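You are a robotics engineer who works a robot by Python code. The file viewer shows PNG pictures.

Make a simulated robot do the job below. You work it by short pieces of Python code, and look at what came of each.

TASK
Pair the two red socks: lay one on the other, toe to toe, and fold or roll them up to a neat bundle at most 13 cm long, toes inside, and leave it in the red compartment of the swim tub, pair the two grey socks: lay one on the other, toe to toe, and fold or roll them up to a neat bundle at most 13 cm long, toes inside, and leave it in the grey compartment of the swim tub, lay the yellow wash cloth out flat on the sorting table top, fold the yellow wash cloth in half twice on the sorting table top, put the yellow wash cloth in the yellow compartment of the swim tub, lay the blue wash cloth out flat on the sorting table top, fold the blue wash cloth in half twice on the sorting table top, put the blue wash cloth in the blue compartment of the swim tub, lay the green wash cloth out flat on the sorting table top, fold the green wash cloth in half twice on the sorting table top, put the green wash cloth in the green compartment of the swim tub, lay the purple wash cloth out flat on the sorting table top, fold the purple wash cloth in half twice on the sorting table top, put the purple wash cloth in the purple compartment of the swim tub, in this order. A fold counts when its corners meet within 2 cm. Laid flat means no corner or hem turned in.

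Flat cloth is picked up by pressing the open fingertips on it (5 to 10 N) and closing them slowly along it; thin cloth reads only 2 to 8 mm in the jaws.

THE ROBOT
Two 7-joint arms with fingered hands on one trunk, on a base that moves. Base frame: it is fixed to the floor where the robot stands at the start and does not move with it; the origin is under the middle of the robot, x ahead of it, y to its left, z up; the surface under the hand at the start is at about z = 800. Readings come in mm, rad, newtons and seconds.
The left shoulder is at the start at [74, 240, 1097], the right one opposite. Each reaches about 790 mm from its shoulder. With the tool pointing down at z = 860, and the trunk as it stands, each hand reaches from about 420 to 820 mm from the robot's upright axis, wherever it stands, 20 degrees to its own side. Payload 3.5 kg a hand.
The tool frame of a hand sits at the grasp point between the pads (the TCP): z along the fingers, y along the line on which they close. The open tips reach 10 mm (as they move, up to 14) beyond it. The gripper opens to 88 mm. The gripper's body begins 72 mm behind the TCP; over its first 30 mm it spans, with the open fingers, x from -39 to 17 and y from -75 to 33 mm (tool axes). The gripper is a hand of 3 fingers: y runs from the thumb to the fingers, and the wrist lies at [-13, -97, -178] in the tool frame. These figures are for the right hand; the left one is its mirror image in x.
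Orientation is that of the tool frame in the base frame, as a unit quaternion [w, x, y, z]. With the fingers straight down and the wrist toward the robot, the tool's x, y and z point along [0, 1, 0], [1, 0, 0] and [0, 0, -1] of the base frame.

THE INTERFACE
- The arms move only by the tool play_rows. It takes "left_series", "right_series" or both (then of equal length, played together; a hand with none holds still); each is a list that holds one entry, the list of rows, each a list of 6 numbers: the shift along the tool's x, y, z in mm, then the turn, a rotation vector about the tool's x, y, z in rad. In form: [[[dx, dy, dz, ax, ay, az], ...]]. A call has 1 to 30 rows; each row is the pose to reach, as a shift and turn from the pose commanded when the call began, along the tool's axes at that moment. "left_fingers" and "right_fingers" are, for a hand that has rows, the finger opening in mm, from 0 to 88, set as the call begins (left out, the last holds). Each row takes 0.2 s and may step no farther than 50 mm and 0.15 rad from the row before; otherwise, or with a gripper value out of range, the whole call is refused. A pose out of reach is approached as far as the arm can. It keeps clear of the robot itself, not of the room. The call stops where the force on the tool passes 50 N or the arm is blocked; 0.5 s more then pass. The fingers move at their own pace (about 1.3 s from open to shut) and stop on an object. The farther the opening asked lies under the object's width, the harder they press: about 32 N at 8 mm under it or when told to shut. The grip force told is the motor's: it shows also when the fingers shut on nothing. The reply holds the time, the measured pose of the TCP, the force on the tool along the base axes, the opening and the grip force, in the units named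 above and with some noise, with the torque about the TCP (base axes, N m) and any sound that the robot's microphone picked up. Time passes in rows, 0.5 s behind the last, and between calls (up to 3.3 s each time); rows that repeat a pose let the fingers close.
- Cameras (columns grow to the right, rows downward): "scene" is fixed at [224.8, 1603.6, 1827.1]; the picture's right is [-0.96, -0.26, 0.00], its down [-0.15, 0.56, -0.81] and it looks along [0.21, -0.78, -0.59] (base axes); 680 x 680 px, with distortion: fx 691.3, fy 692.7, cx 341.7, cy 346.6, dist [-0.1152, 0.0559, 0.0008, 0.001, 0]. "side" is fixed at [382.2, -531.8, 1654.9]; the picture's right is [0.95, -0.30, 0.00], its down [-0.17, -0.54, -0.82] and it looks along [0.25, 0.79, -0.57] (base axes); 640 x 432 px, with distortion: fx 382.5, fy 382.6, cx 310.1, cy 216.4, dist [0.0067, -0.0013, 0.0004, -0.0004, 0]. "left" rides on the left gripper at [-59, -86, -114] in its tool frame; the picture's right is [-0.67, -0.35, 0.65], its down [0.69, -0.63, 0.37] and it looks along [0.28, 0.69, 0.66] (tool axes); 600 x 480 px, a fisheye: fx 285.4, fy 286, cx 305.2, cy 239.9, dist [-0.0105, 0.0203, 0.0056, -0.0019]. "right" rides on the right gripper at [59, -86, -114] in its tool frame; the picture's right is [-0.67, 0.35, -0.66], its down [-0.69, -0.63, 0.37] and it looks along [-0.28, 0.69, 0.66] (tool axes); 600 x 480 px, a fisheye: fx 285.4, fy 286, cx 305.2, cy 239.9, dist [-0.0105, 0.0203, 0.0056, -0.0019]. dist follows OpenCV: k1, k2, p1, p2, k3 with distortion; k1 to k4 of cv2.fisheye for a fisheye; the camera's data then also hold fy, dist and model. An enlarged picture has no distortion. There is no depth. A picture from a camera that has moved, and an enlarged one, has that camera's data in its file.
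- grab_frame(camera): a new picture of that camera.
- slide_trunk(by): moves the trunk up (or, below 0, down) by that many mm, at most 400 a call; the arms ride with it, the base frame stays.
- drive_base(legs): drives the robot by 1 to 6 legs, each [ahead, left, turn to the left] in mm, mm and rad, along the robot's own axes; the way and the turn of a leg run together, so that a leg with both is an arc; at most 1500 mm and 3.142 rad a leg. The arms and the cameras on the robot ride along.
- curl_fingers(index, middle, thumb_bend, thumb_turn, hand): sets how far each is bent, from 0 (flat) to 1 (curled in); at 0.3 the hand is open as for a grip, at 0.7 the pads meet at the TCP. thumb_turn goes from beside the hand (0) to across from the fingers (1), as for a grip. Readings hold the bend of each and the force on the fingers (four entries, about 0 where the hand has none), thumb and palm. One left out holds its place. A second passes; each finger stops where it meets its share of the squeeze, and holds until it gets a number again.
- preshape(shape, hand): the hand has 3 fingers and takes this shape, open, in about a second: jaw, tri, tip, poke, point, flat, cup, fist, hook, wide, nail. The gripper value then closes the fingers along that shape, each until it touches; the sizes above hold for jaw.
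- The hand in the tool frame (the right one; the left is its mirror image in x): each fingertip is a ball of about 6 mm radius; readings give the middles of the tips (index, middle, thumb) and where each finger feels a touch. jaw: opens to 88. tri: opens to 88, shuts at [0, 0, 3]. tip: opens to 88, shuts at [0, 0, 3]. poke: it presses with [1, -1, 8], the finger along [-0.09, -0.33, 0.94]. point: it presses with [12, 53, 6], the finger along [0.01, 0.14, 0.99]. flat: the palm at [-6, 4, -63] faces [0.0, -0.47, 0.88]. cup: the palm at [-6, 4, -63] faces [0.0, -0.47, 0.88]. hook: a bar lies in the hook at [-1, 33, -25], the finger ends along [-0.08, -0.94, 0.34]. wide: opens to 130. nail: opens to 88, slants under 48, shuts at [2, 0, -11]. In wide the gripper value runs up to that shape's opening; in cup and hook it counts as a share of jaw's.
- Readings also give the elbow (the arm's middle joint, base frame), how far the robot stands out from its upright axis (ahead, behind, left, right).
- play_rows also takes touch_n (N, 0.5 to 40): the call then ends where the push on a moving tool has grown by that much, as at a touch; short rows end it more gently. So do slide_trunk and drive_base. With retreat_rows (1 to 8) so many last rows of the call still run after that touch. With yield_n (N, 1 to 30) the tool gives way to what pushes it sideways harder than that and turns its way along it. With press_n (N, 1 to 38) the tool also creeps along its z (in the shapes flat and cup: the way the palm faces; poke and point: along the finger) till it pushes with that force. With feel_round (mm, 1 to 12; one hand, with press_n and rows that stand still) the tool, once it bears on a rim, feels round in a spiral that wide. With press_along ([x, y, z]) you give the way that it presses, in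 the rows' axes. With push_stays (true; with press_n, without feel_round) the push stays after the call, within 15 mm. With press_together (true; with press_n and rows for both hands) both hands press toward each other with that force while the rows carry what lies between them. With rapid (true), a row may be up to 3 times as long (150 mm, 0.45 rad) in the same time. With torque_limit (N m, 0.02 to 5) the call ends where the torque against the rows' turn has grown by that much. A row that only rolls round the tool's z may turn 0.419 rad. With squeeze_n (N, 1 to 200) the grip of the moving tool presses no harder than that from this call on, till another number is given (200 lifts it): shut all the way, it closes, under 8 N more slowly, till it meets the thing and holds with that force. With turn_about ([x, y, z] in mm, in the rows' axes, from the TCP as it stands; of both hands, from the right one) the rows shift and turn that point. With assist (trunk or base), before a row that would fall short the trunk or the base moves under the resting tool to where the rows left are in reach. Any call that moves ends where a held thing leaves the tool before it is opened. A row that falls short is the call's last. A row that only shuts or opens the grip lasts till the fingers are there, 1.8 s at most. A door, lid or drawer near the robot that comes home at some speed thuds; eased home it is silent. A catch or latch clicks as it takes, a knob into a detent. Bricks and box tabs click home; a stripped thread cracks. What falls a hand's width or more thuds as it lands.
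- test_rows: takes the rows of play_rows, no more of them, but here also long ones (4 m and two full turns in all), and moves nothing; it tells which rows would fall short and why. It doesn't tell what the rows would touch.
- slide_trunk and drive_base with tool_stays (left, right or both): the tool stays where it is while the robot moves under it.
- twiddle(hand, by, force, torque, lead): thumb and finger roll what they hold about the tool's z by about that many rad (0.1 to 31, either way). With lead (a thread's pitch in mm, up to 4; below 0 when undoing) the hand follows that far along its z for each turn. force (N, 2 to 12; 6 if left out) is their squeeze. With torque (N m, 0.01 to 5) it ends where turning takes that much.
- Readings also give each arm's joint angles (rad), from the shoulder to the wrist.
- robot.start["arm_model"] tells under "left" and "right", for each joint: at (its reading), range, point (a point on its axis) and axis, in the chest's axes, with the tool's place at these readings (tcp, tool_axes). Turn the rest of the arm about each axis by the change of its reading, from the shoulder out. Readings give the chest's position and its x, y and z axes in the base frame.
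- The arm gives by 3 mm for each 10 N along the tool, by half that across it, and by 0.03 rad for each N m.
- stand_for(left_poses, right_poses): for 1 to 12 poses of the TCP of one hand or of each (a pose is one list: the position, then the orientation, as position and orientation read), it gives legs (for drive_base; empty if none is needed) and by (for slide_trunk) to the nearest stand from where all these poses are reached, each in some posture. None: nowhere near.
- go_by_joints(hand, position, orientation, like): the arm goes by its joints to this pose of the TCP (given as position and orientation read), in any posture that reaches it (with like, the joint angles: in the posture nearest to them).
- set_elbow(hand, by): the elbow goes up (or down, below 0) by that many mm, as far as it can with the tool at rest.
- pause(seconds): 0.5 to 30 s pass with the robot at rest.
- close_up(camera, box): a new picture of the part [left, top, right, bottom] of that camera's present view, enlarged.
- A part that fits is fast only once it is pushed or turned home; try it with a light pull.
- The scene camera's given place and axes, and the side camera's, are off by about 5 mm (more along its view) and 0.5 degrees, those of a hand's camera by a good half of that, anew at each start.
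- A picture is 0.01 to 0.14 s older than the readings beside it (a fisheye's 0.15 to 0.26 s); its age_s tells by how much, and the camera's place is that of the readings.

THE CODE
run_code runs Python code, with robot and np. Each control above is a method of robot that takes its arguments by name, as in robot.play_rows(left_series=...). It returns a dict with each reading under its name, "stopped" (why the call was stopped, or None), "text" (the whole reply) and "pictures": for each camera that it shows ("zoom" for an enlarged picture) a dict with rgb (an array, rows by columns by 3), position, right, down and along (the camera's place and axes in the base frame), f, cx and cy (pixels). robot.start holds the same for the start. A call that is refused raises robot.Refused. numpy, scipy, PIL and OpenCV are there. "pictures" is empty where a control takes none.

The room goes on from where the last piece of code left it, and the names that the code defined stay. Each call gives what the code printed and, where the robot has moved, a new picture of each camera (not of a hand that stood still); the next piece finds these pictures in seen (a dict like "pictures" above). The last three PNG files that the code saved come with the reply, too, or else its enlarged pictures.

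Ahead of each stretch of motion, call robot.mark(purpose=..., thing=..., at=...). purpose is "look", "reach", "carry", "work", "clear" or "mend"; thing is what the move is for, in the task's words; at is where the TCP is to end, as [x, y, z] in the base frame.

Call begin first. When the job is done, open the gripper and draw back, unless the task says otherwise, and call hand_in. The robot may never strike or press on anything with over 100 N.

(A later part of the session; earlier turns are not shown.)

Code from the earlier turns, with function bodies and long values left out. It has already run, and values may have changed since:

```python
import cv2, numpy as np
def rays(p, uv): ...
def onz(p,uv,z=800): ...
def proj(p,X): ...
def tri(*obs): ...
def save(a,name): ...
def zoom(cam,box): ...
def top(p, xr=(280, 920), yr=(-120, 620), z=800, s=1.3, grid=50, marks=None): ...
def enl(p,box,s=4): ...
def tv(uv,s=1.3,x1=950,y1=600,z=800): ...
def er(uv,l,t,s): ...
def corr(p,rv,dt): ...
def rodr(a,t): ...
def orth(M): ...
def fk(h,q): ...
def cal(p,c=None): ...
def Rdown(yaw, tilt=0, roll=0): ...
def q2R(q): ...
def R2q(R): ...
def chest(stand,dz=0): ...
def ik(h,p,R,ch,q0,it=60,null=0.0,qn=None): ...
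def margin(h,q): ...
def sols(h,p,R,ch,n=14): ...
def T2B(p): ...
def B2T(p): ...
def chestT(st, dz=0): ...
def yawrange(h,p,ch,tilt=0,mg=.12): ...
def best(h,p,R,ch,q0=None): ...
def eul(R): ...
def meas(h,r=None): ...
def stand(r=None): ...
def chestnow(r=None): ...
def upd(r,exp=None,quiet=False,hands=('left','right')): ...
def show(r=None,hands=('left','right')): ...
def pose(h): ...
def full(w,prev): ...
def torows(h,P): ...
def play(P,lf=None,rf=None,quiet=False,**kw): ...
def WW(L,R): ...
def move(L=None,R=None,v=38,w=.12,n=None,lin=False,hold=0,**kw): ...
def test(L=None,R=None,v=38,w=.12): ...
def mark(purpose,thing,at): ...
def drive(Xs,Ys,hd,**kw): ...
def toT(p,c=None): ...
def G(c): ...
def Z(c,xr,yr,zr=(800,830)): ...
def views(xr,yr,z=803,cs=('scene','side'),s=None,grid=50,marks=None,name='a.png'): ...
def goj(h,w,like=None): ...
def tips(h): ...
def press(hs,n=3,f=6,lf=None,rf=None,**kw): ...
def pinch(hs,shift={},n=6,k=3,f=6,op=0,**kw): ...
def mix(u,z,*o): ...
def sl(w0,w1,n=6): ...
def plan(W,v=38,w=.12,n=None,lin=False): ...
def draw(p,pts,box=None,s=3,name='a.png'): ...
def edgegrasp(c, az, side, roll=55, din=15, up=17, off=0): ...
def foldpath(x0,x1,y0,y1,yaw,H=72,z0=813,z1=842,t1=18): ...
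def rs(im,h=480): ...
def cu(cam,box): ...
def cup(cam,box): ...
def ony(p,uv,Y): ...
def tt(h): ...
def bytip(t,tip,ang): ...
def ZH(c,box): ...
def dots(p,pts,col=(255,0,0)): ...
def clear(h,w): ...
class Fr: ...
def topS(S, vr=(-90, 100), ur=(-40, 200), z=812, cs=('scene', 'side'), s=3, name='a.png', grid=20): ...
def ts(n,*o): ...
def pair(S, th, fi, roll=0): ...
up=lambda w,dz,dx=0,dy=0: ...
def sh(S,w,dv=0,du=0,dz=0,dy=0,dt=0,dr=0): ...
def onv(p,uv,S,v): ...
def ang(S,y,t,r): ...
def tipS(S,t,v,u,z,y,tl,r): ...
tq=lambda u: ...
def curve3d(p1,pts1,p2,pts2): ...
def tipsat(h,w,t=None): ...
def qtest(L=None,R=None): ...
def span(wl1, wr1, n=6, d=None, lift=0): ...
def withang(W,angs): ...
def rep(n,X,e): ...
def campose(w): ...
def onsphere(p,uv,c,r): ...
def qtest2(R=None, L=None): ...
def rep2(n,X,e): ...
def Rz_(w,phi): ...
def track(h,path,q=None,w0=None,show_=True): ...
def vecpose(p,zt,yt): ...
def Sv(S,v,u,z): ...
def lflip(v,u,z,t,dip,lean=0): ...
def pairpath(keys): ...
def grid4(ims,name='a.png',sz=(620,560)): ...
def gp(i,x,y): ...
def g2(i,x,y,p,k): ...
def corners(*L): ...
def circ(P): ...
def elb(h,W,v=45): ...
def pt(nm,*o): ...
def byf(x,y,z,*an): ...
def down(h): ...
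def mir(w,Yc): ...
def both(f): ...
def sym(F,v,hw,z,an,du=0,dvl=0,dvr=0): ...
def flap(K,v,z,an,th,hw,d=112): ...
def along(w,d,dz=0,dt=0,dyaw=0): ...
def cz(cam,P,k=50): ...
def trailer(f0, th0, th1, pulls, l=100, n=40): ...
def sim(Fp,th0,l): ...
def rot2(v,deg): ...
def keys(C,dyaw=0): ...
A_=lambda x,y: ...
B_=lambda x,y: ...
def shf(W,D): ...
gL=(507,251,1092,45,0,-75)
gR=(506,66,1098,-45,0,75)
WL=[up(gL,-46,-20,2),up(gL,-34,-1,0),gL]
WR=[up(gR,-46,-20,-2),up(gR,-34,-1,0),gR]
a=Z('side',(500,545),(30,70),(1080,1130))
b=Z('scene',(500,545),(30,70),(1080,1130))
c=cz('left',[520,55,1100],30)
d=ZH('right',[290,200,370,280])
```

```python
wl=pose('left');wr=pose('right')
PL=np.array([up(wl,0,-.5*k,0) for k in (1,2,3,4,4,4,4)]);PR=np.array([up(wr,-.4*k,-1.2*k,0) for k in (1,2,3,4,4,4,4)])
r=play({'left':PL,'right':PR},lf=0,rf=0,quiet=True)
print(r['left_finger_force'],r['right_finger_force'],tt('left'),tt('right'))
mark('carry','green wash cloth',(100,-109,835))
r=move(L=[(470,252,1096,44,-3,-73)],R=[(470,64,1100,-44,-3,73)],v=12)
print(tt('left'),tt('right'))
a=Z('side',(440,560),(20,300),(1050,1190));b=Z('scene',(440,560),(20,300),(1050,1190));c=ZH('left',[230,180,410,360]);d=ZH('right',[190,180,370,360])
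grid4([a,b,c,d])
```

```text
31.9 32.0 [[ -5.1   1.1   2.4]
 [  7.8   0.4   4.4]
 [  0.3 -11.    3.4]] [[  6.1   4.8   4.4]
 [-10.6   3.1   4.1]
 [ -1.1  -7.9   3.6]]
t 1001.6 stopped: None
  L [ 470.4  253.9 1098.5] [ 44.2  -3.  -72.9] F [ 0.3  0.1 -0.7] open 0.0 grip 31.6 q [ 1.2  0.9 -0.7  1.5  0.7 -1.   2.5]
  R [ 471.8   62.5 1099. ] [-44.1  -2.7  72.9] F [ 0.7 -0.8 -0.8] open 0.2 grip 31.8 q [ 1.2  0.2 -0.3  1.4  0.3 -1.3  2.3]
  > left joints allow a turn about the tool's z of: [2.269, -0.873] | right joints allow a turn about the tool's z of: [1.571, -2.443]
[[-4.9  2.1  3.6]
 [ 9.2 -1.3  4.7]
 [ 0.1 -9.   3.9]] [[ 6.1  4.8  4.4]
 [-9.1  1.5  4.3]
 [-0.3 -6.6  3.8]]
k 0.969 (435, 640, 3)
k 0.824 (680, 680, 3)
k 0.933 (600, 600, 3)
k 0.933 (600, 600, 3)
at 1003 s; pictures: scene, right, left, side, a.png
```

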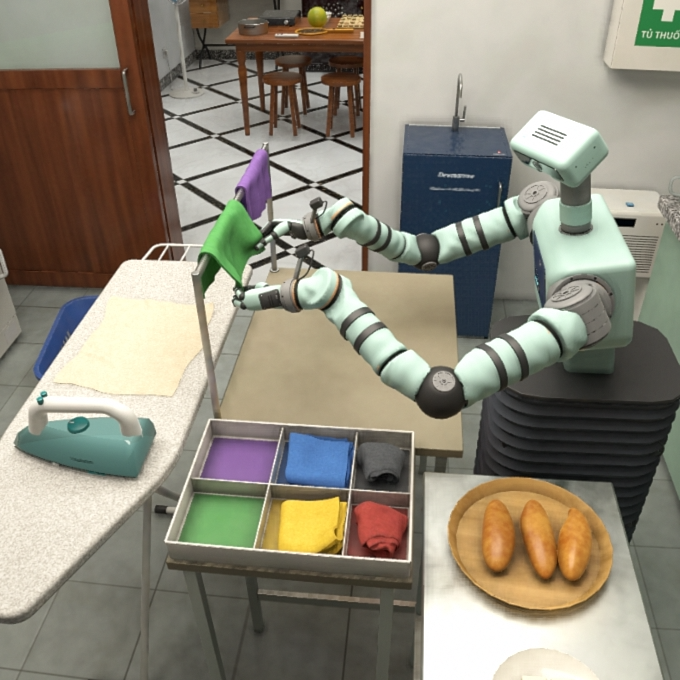

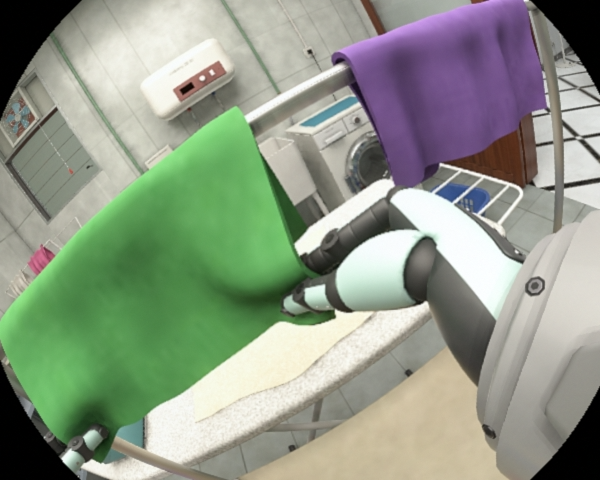

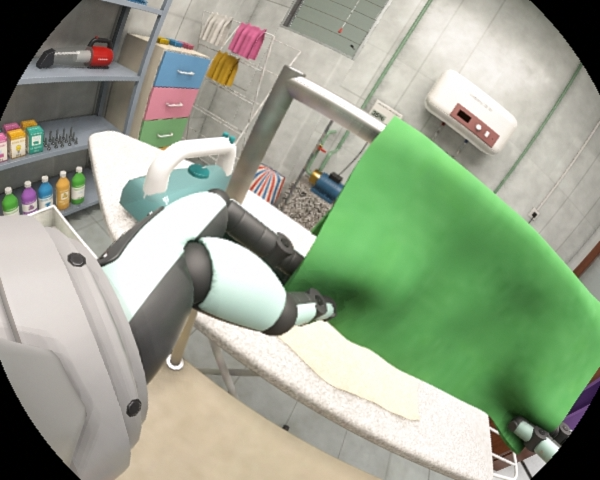

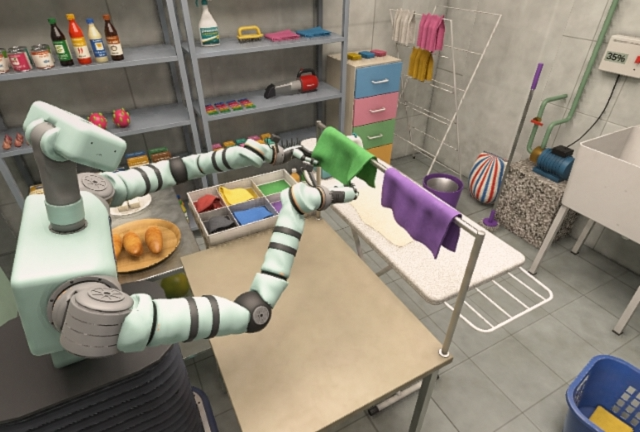

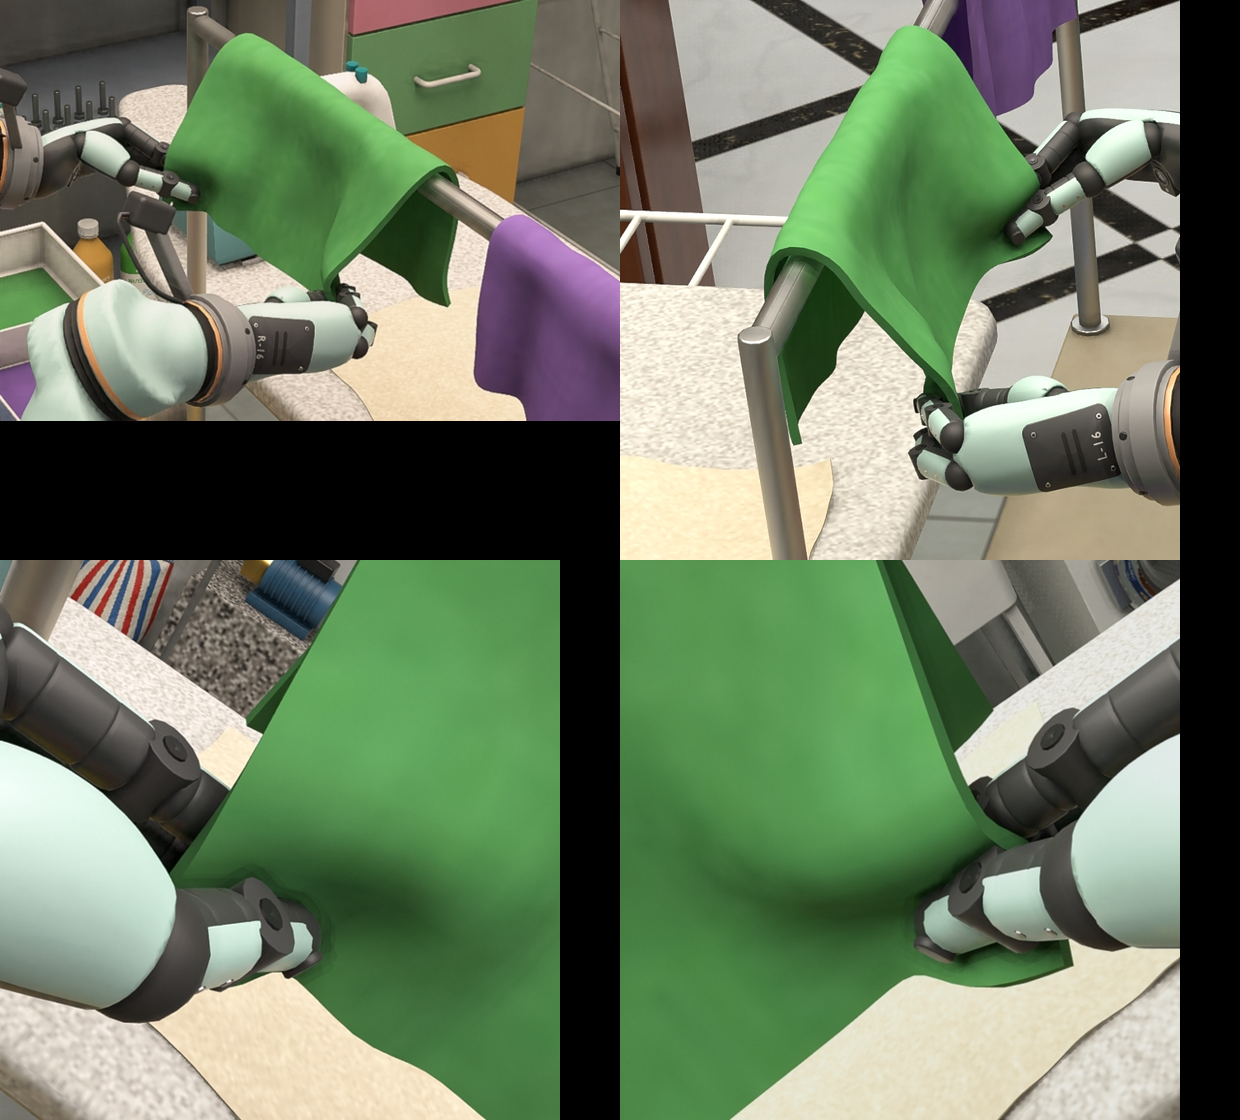

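```python
Ym=158
WL=[(410,253,1103,43,-8,-68),(345,253,1104,41,-13,-61),(288,250,1095,42,-18,-53)]
WR=[(410,63,1103,-43,-8,68),(345,63,1104,-41,-13,61),(288,60,1095,-42,-18,53)]
print(qtest(L=WL,R=WR))
r=move(L=WL,R=WR,v=20)
print(tt('left'),tt('right'))
a=Z('side',(250,540),(20,300),(850,1190));b=Z('scene',(250,540),(20,300),(850,1190));c=G('left');d=G('right')
grid4([a,b,c,d])
```

```text
every row is in reach
t 1005.7 stopped: None
  L [ 286.7  246.7 1093.1] [ 42.  -18.1 -53. ] F [-0.2 -0.2  0.5] open 0.0 grip 31.7 q [ 1.3  1.3 -0.7  2.1  1.5 -1.6  2.8]
  R [ 288.5   59.9 1096.2] [-42.2 -17.7  53.1] F [ 0.7 -0.5  0.1] open 0.2 grip 32.0 q [ 1.2  0.2 -0.2  2.   1.4 -2.6  3. ]
  > left joints allow a turn about the tool's z of: [6.283, -0.175] | right joints allow a turn about the tool's z of: [0.0, -1.92]
[[-5.7  1.8  2.6]
 [ 9.2 -1.3  4.7]
 [ 0.1 -9.   3.9]] [[ 6.1  4.8  4.4]
 [-8.8  2.1  5.3]
 [-0.3 -6.6  3.8]]
k 0.969 (435, 640, 3)
k 0.824 (680, 680, 3)
k 1.033 (480, 600, 3)
k 1.033 (480, 600, 3)
at 1008 s; pictures: scene, right, left, side, a.png
```

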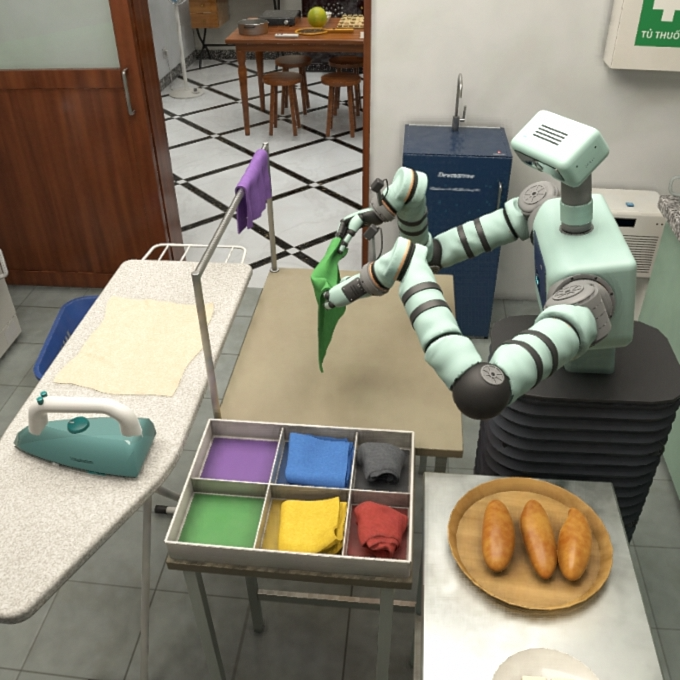

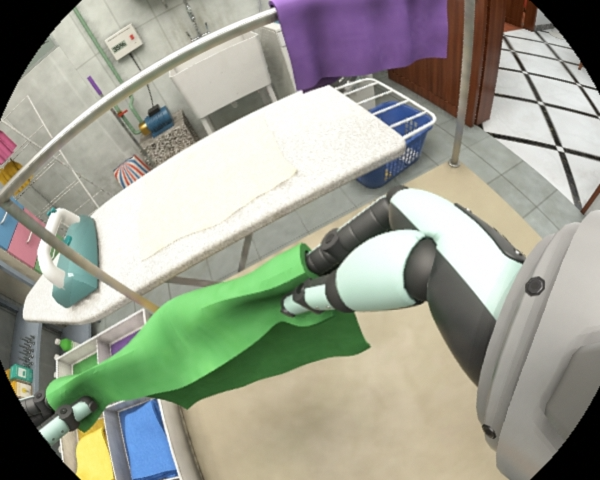

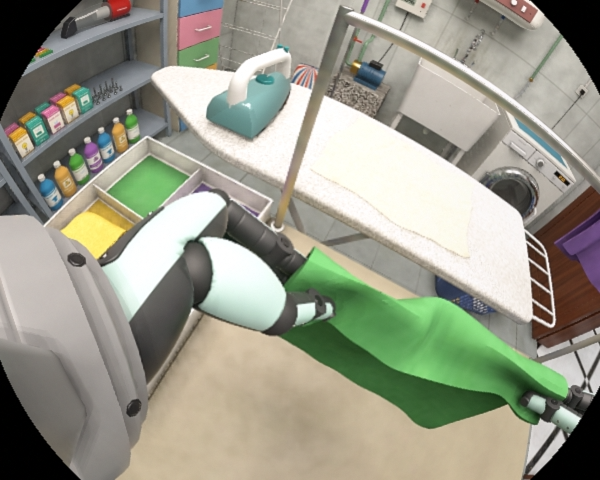

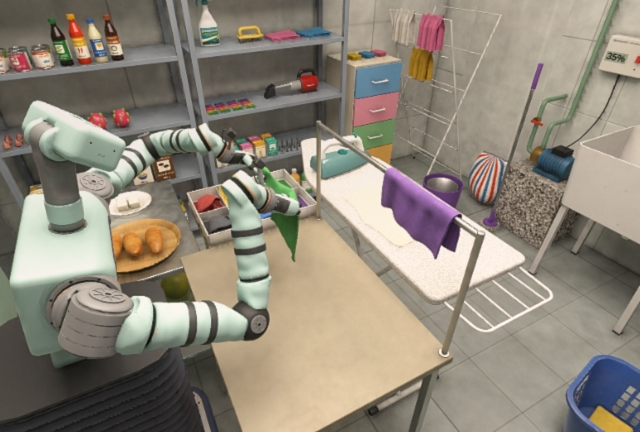

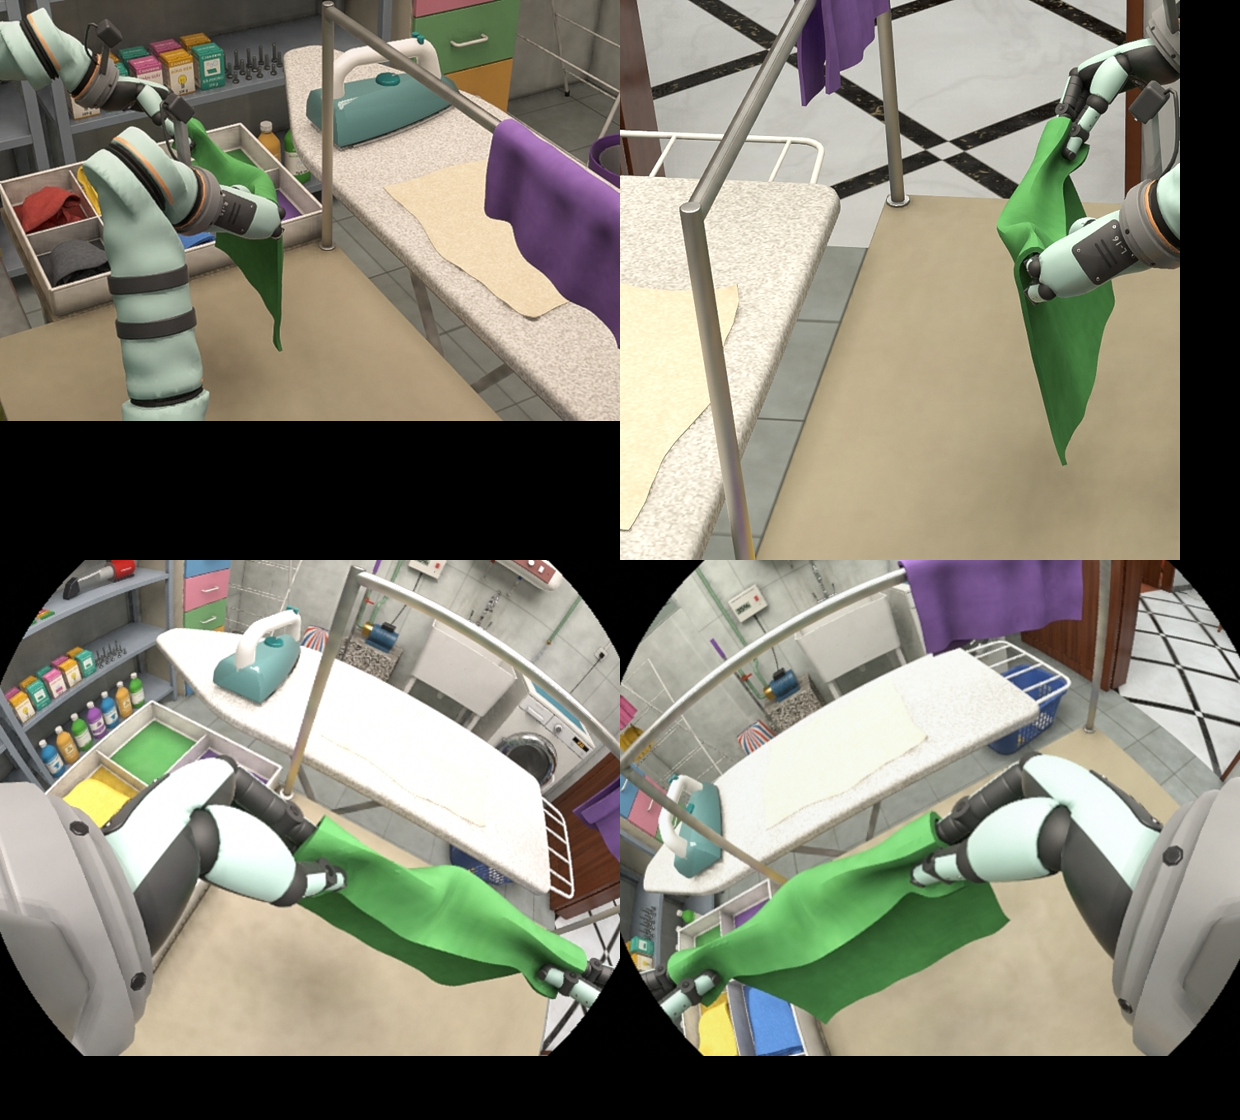

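```python
mark('carry','green wash cloth',(33,-14,826))
r=drive(-377,-109,0)
Yc=-109;hw=95
KL=[(235,Yc+hw+25,1062,44,-22,-48),(250,Yc+hw,1020,46,-26,-41),(222,Yc+hw,975,50,-30,-32),(170,Yc+hw,922,54,-34,-22),(110,Yc+hw,876,59,-38,-12),(62,Yc+hw,846,62,-41,-4),(36,Yc+hw,828,64,-42,0)]
KR=[mir(w,Yc) for w in KL];KR[0]=up(KR[0],0,0,50)
print(qtest2(L=KL,R=KR));E=elb('left',KL);E=elb('right',KR)
```

```text
t 1010.6 stopped: None
  L [ 181.9   45.5 1093.6] [ 42. -18. -53.] F [ 0.7 -0.1 -1.1] open 0.0 grip 31.8 q [ 1.3  1.3 -0.7  2.1  1.5 -1.6  2.8]
  R [ 181.3 -141.4 1097. ] [-42.4 -17.9  53.1] F [-0.2 -0.9 -0.4] open 0.2 grip 32.3 q [ 1.2  0.2 -0.2  2.   1.4 -2.6  3. ]
stand [-378.4 -113.7   -0.4]
every row is in reach
left elbow lowest [ -37.  290. 1124.    0.] end [ -37.  290. 1125.    0.] maxerr 0.0 q [ 1.5  1.  -1.6  2.   1.9 -1.4  2.9]
right elbow lowest [ -14. -434. 1037.    5.] end [ -34. -509. 1126.    0.] maxerr 5.5 q [ 1.6  1.  -1.6  2.   1.9 -1.4  2.9]
at 1011 s; pictures: scene, right, left, side
```

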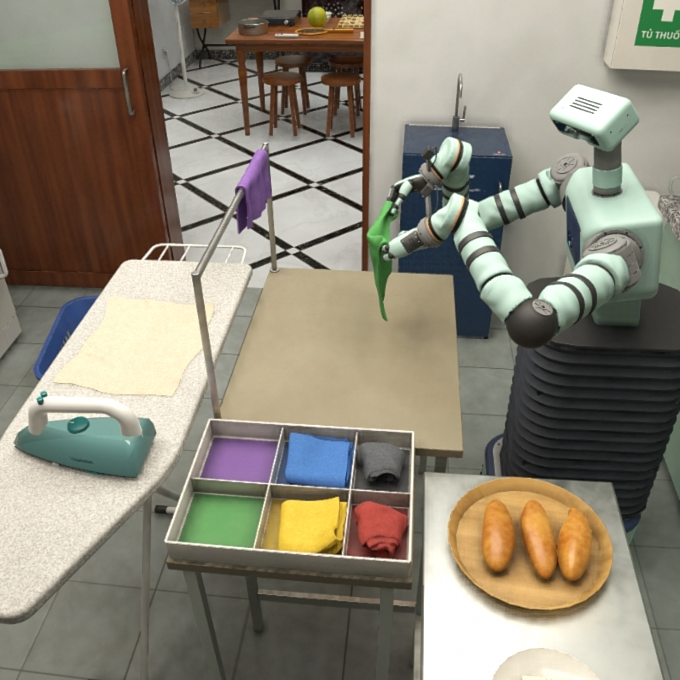

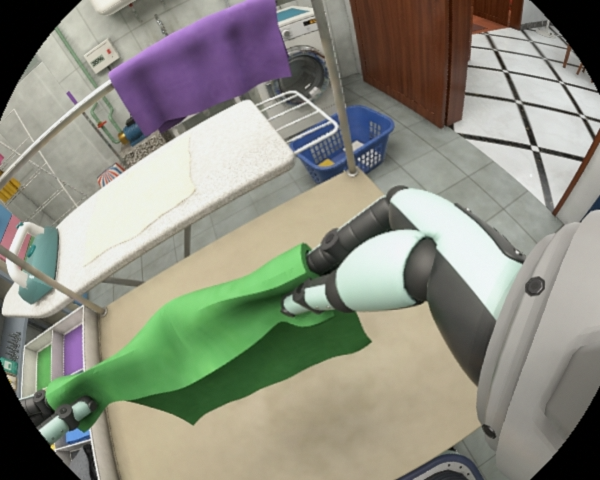

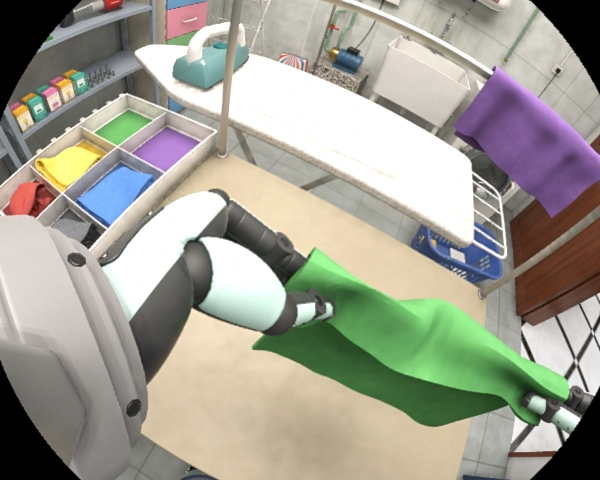

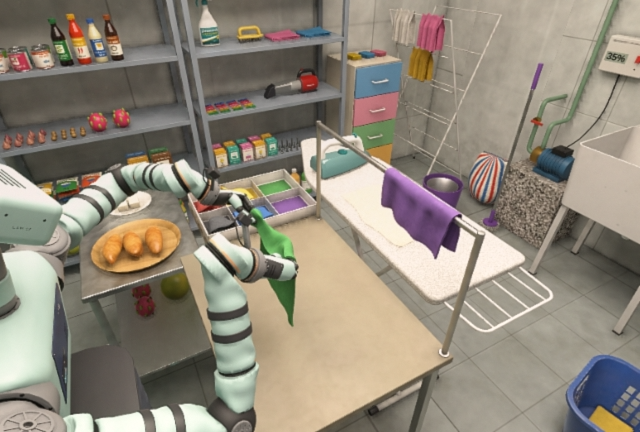

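```python
K1=[(228,Yc+hw+27,1070,44,-22,-48),(256,Yc+hw,1036,46,-25,-43)];K1R=[up(mir(K1[0],Yc),0,0,54),mir(K1[1],Yc)]
KL=[(234,Yc+hw,1008,48,-28,-37),(198,Yc+hw,964,51,-31,-30),(156,Yc+hw,918,55,-35,-21),(108,Yc+hw,876,59,-38,-12),(62,Yc+hw,845,62,-41,-4),(36,Yc+hw,828,64,-42,0)]
KR=[mir(w,Yc) for w in KL]
r=move(L=K1,R=K1R,v=22,quiet=True)
r=move(L=KL,R=KR,v=24)
a=Z('side',(0,280),(-240,20),(800,840));b=Z('scene',(0,280),(-240,20),(800,840));c=G('left');d=G('right')
grid4([a,b,c,d])
```

```text
t 1019.0 stopped: None
  L [ 38.4 -14.2 829.6] [ 64.2 -41.9   0.2] F [ 0.1 -0.4 -0.6] open 0.0 grip 32.0 q [ 1.2  0.9 -1.1  2.   1.9 -1.8  3. ]
  R [  34.1 -207.   830.4] [-63.7 -41.8   0.2] F [0.  0.  0.5] open 0.2 grip 32.1 q [ 1.1  0.9 -1.   2.   1.9 -1.9  3. ]
  > left joints allow a turn about the tool's z of: [1.571, -0.873] | right joints allow a turn about the tool's z of: [0.0, -3.491]
k 0.969 (435, 640, 3)
k 0.824 (680, 680, 3)
k 1.033 (480, 600, 3)
k 1.033 (480, 600, 3)
at 1019 s; pictures: scene, right, left, side, a.png
```

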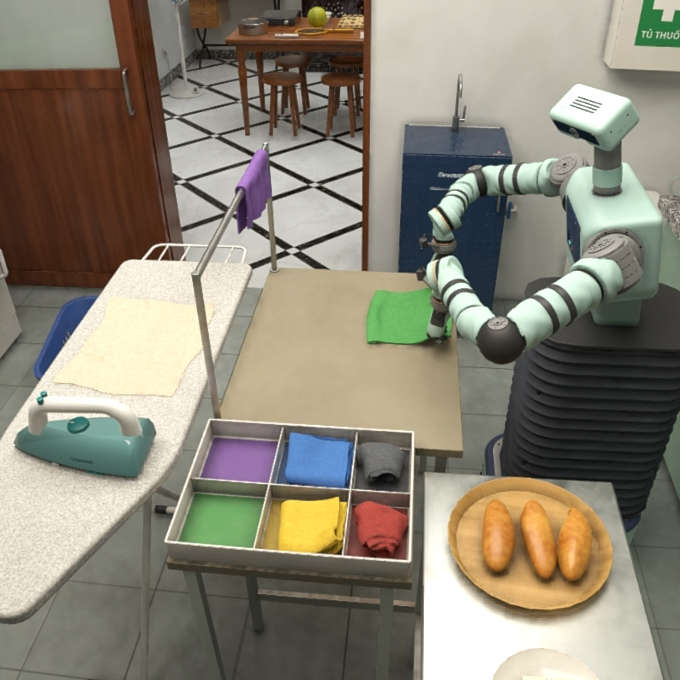

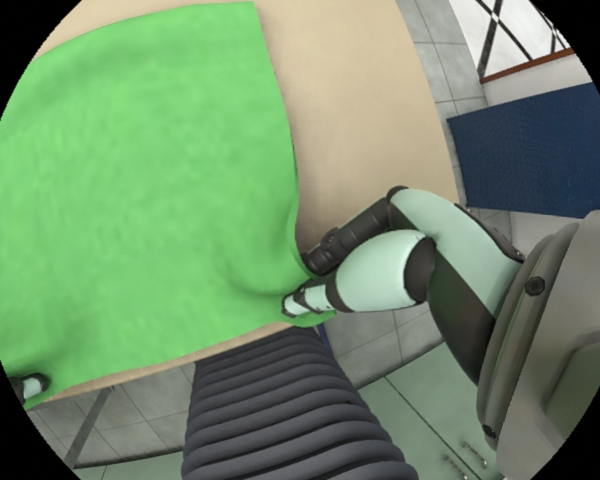

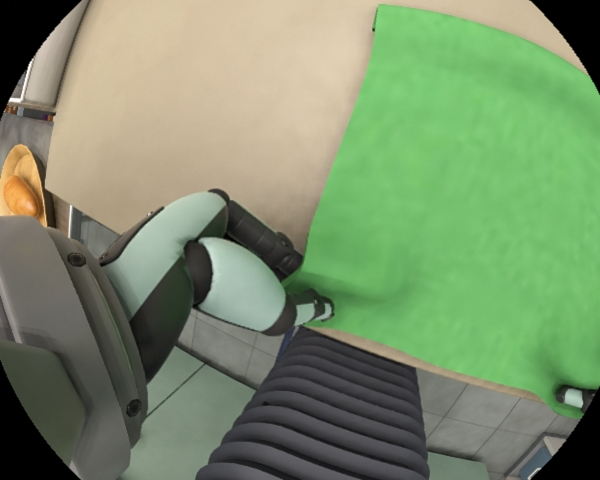

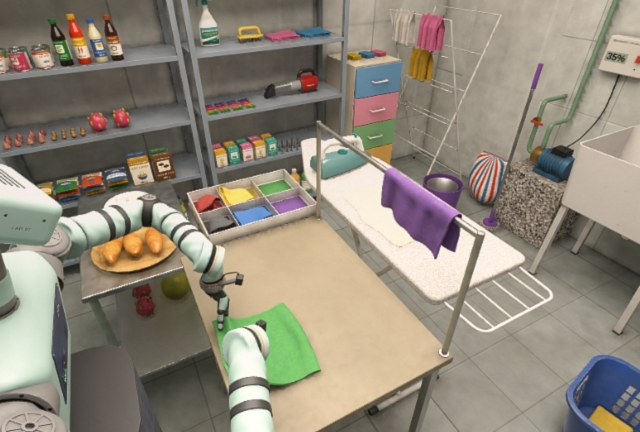

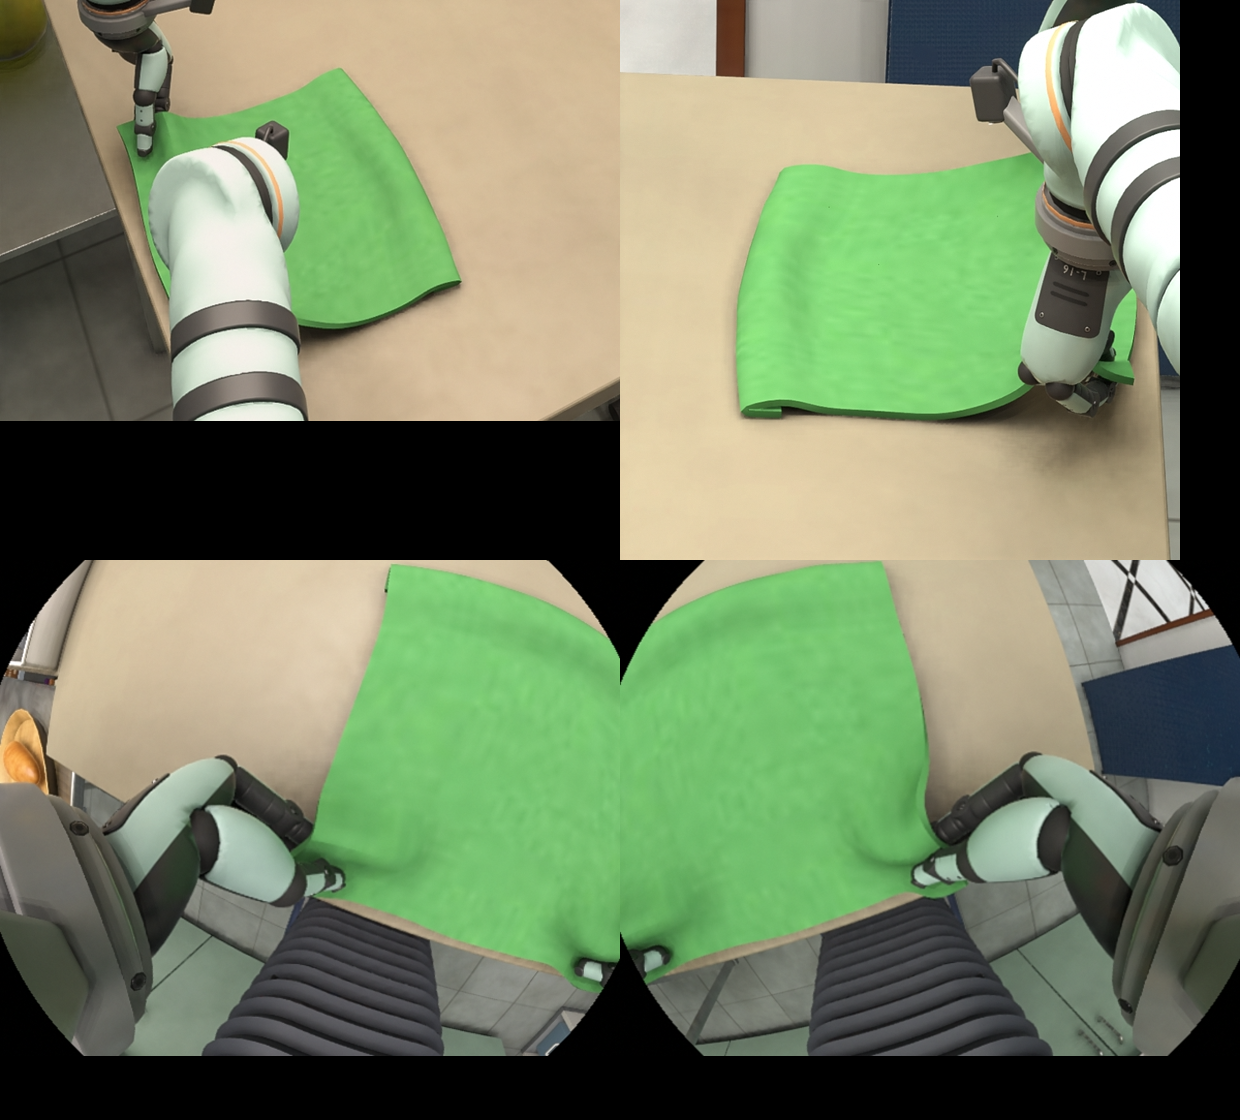

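```python
KU=[(75,Yc+hw,880,60,-39,-10),(150,Yc+hw,950,54,-33,-24),(230,Yc+hw,1005,49,-28,-36),(285,Yc+hw,1028,47,-27,-40)]
print(qtest(L=KU,R=[mir(w,Yc) for w in KU]))
mark('mend','green wash cloth',KU[-1])
r=move(L=KU,R=[mir(w,Yc) for w in KU],v=28)
a=Z('side',(200,330),(-240,20),(800,900));b=Z('scene',(200,330),(-240,20),(800,900));c=G('left');d=G('right')
grid4([a,b,c,d])
```

```text
every row is in reach
t 1022.4 stopped: None
  L [ 283.   -15.  1027.5] [ 47.  -27.2 -39.8] F [-0.3 -0.7 -0.4] open 0.0 grip 31.7 q [ 1.5  0.8 -0.9  1.5  1.6 -1.6  2.6]
  R [ 285.7 -200.8 1027.1] [-47.1 -26.8  39.8] F [-0.7  2.  -0.5] open 0.2 grip 31.6 q [ 1.5  0.8 -0.9  1.5  1.6 -1.6  2.6]
  > left joints allow a turn about the tool's z of: [1.222, -1.047] | right joints allow a turn about the tool's z of: [1.047, -1.222]
k 0.969 (435, 640, 3)
k 0.824 (680, 680, 3)
k 1.033 (480, 600, 3)
k 1.033 (480, 600, 3)
at 1023 s; pictures: scene, right, left, side, a.png
```

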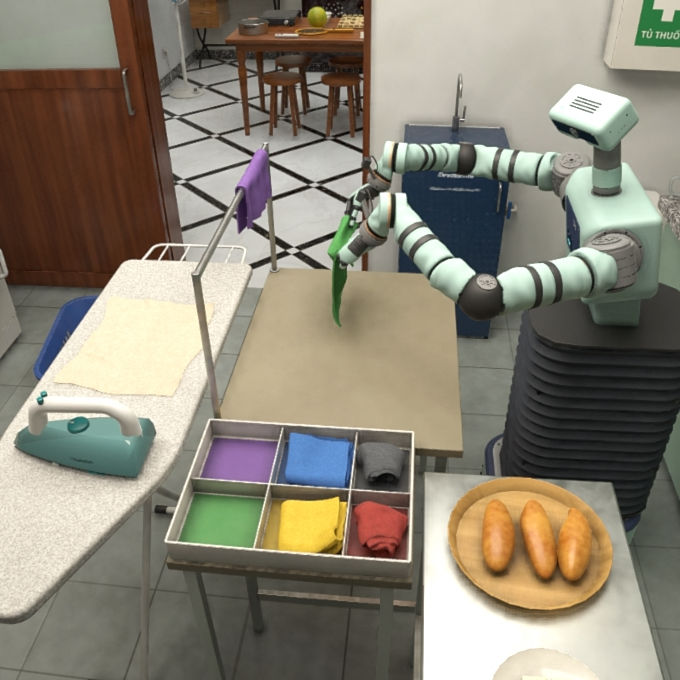

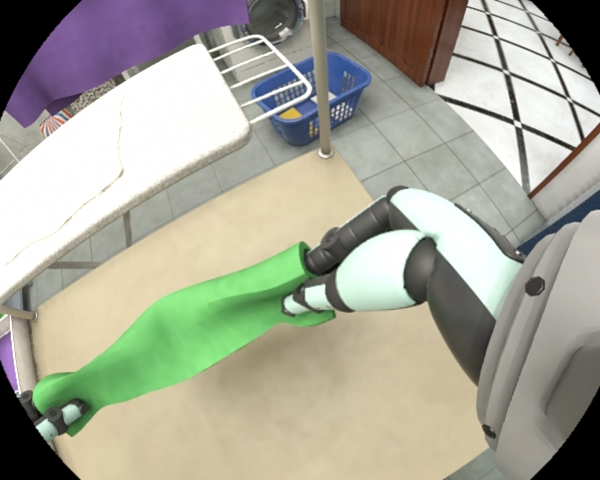

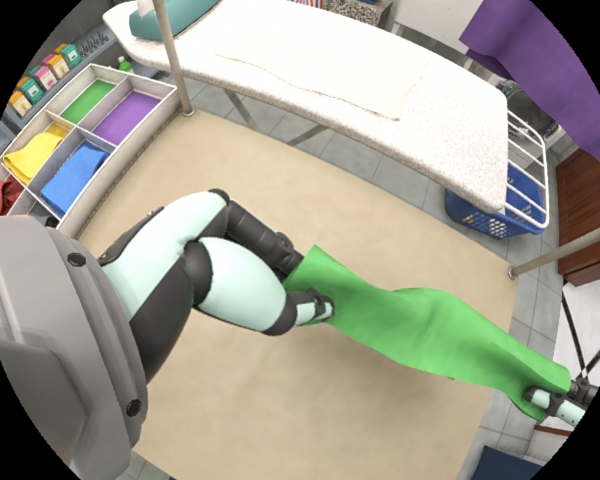

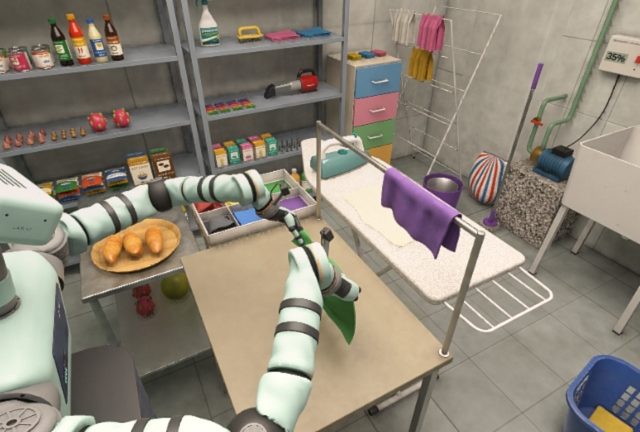

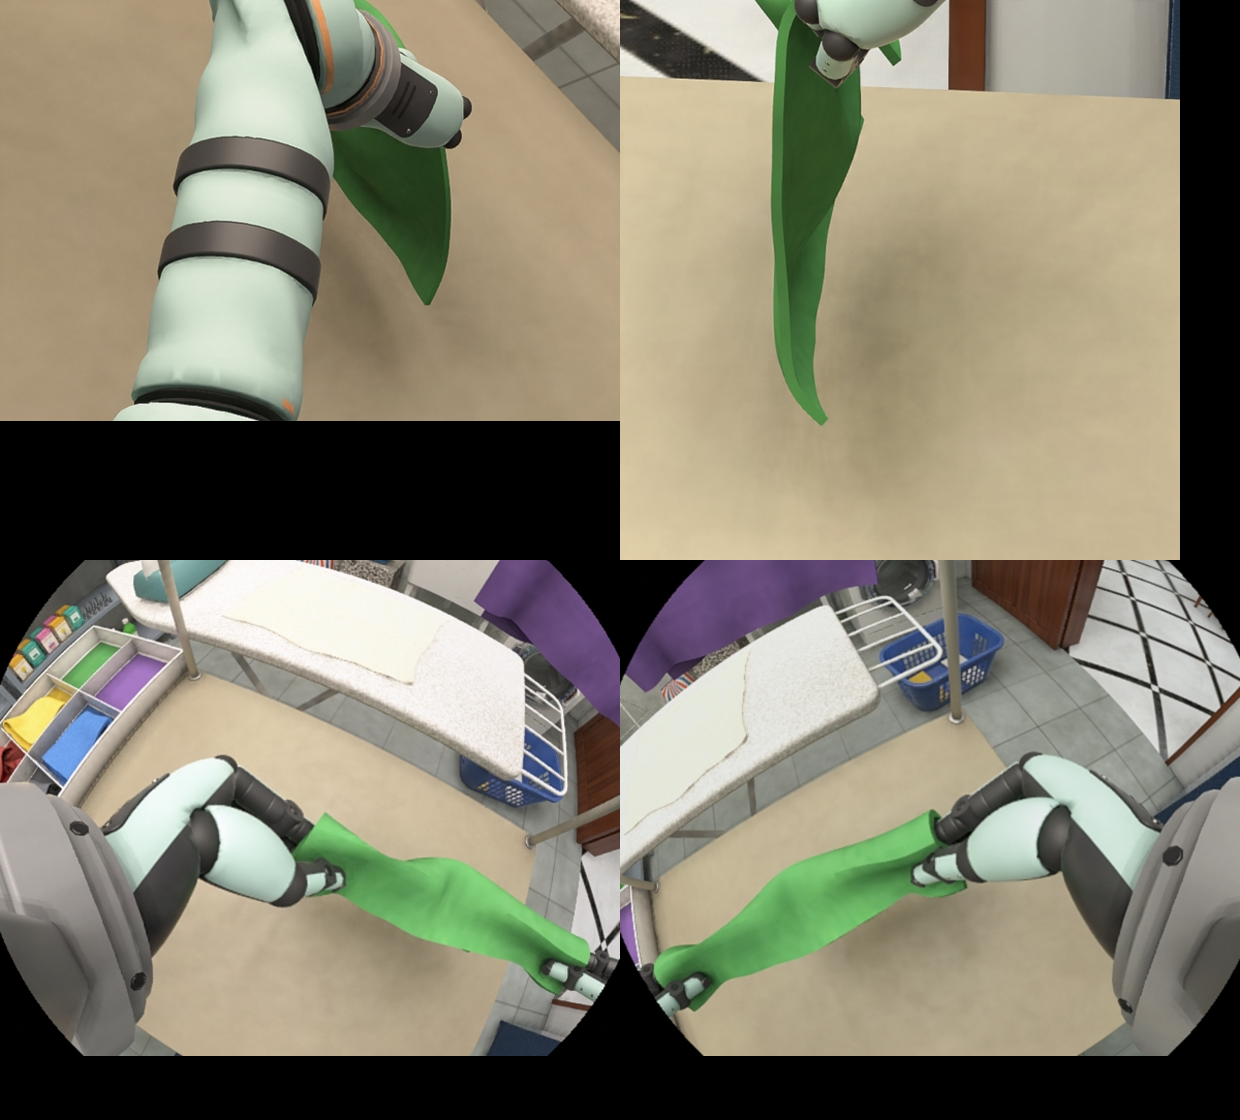

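```python
import inspect
show()
```

```text
t 1022.4 stopped: None
  L [ 283.   -15.  1027.5] [ 47.  -27.2 -39.8] F [-0.3 -0.7 -0.4] open 0.0 grip 31.7 q [ 1.5  0.8 -0.9  1.5  1.6 -1.6  2.6]
  R [ 285.7 -200.8 1027.1] [-47.1 -26.8  39.8] F [-0.7  2.  -0.5] open 0.2 grip 31.6 q [ 1.5  0.8 -0.9  1.5  1.6 -1.6  2.6]
  > left joints allow a turn about the tool's z of: [1.222, -1.047] | right joints allow a turn about the tool's z of: [1.047, -1.222]
<lambda> (w, dz, dx=0, dy=0)
at 1023 s; pictures: none, as the robot has not moved
```

```python
a=Z('side',(220,380),(-260,50),(795,900));b=Z('scene',(220,380),(-260,50),(795,900));c=G('left');d=G('right')
grid4([a,b,c,d])
```

```text
k 0.969 (435, 640, 3)
k 0.824 (680, 680, 3)
k 1.033 (480, 600, 3)
k 1.033 (480, 600, 3)
at 1023 s; pictures: a.png
```

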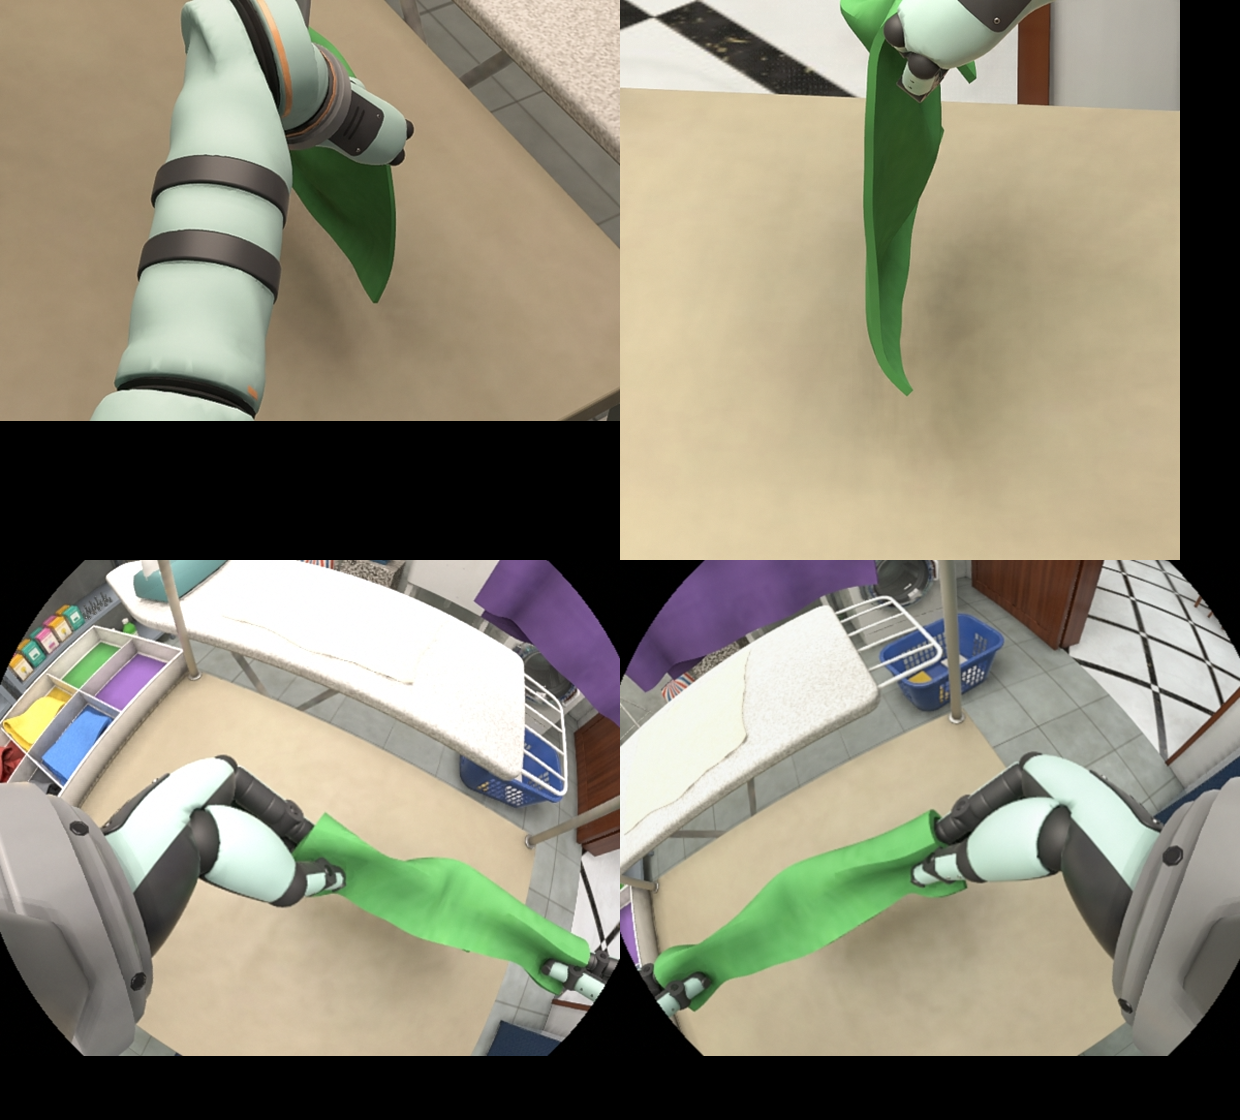

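```python
def onY(o,Y):
    p,uv=o;d_=rays(p,uv)[0];o_=np.array(p['position']);return o_+d_*(Y-o_[1])/d_[1]
for Y in (-240,-230,-220,-210): print('R',onY(gp(0,376,302),Y).round())
for Y in (20,10,0,-10): print('L',onY(gp(1,909,393),Y).round(), onY(gp(1,872,330),Y).round())
print(tips('left').round(),tips('right').round())
for uv in [(915,215),(942,130),(910,260)]: print(uv,tri(gp(0,376,302),gp(1,*uv)))
```

```text
R [ 295. -240.  859.]
R [ 303. -230.  843.]
R [ 310. -220.  826.]
R [ 317. -210.  810.]
L [290.  20. 858.] [308.  20. 893.]
L [291.  10. 851.] [309.  10. 886.]
L [292.   0. 844.] [310.   0. 880.]
L [293. -10. 837.] [311. -10. 873.]
[[ 289.  -17. 1028.]
 [ 276.  -16. 1020.]
 [ 279.  -23. 1028.]] [[ 294. -199. 1025.]
 [ 282. -201. 1017.]
 [ 283. -195. 1026.]]
(915, 215) (array([ 312.7, -212.3,  813. ]), [2.6, 2.6])
(942, 130) (array([ 298.3, -235.5,  851.6]), [0.3, 0.3])
(910, 260) (array([ 317.5, -200.6,  793.3]), [6.1, 6.1])
at 1023 s; pictures: none, as the robot has not moved
```

```python
a=Z('scene',(220,380),(-240,30),(830,1060));b=cz('left',tips('left')[2],70);c=cz('right',tips('right')[2],70);d=Z('side',(220,380),(-260,50),(830,1060))
grid4([a,b,c,d])
```

```text
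k 0.824 (680, 680, 3)
k 0.933 (600, 600, 3)
k 0.933 (600, 600, 3)
k 0.969 (435, 640, 3)
at 1023 s; pictures: a.png
```

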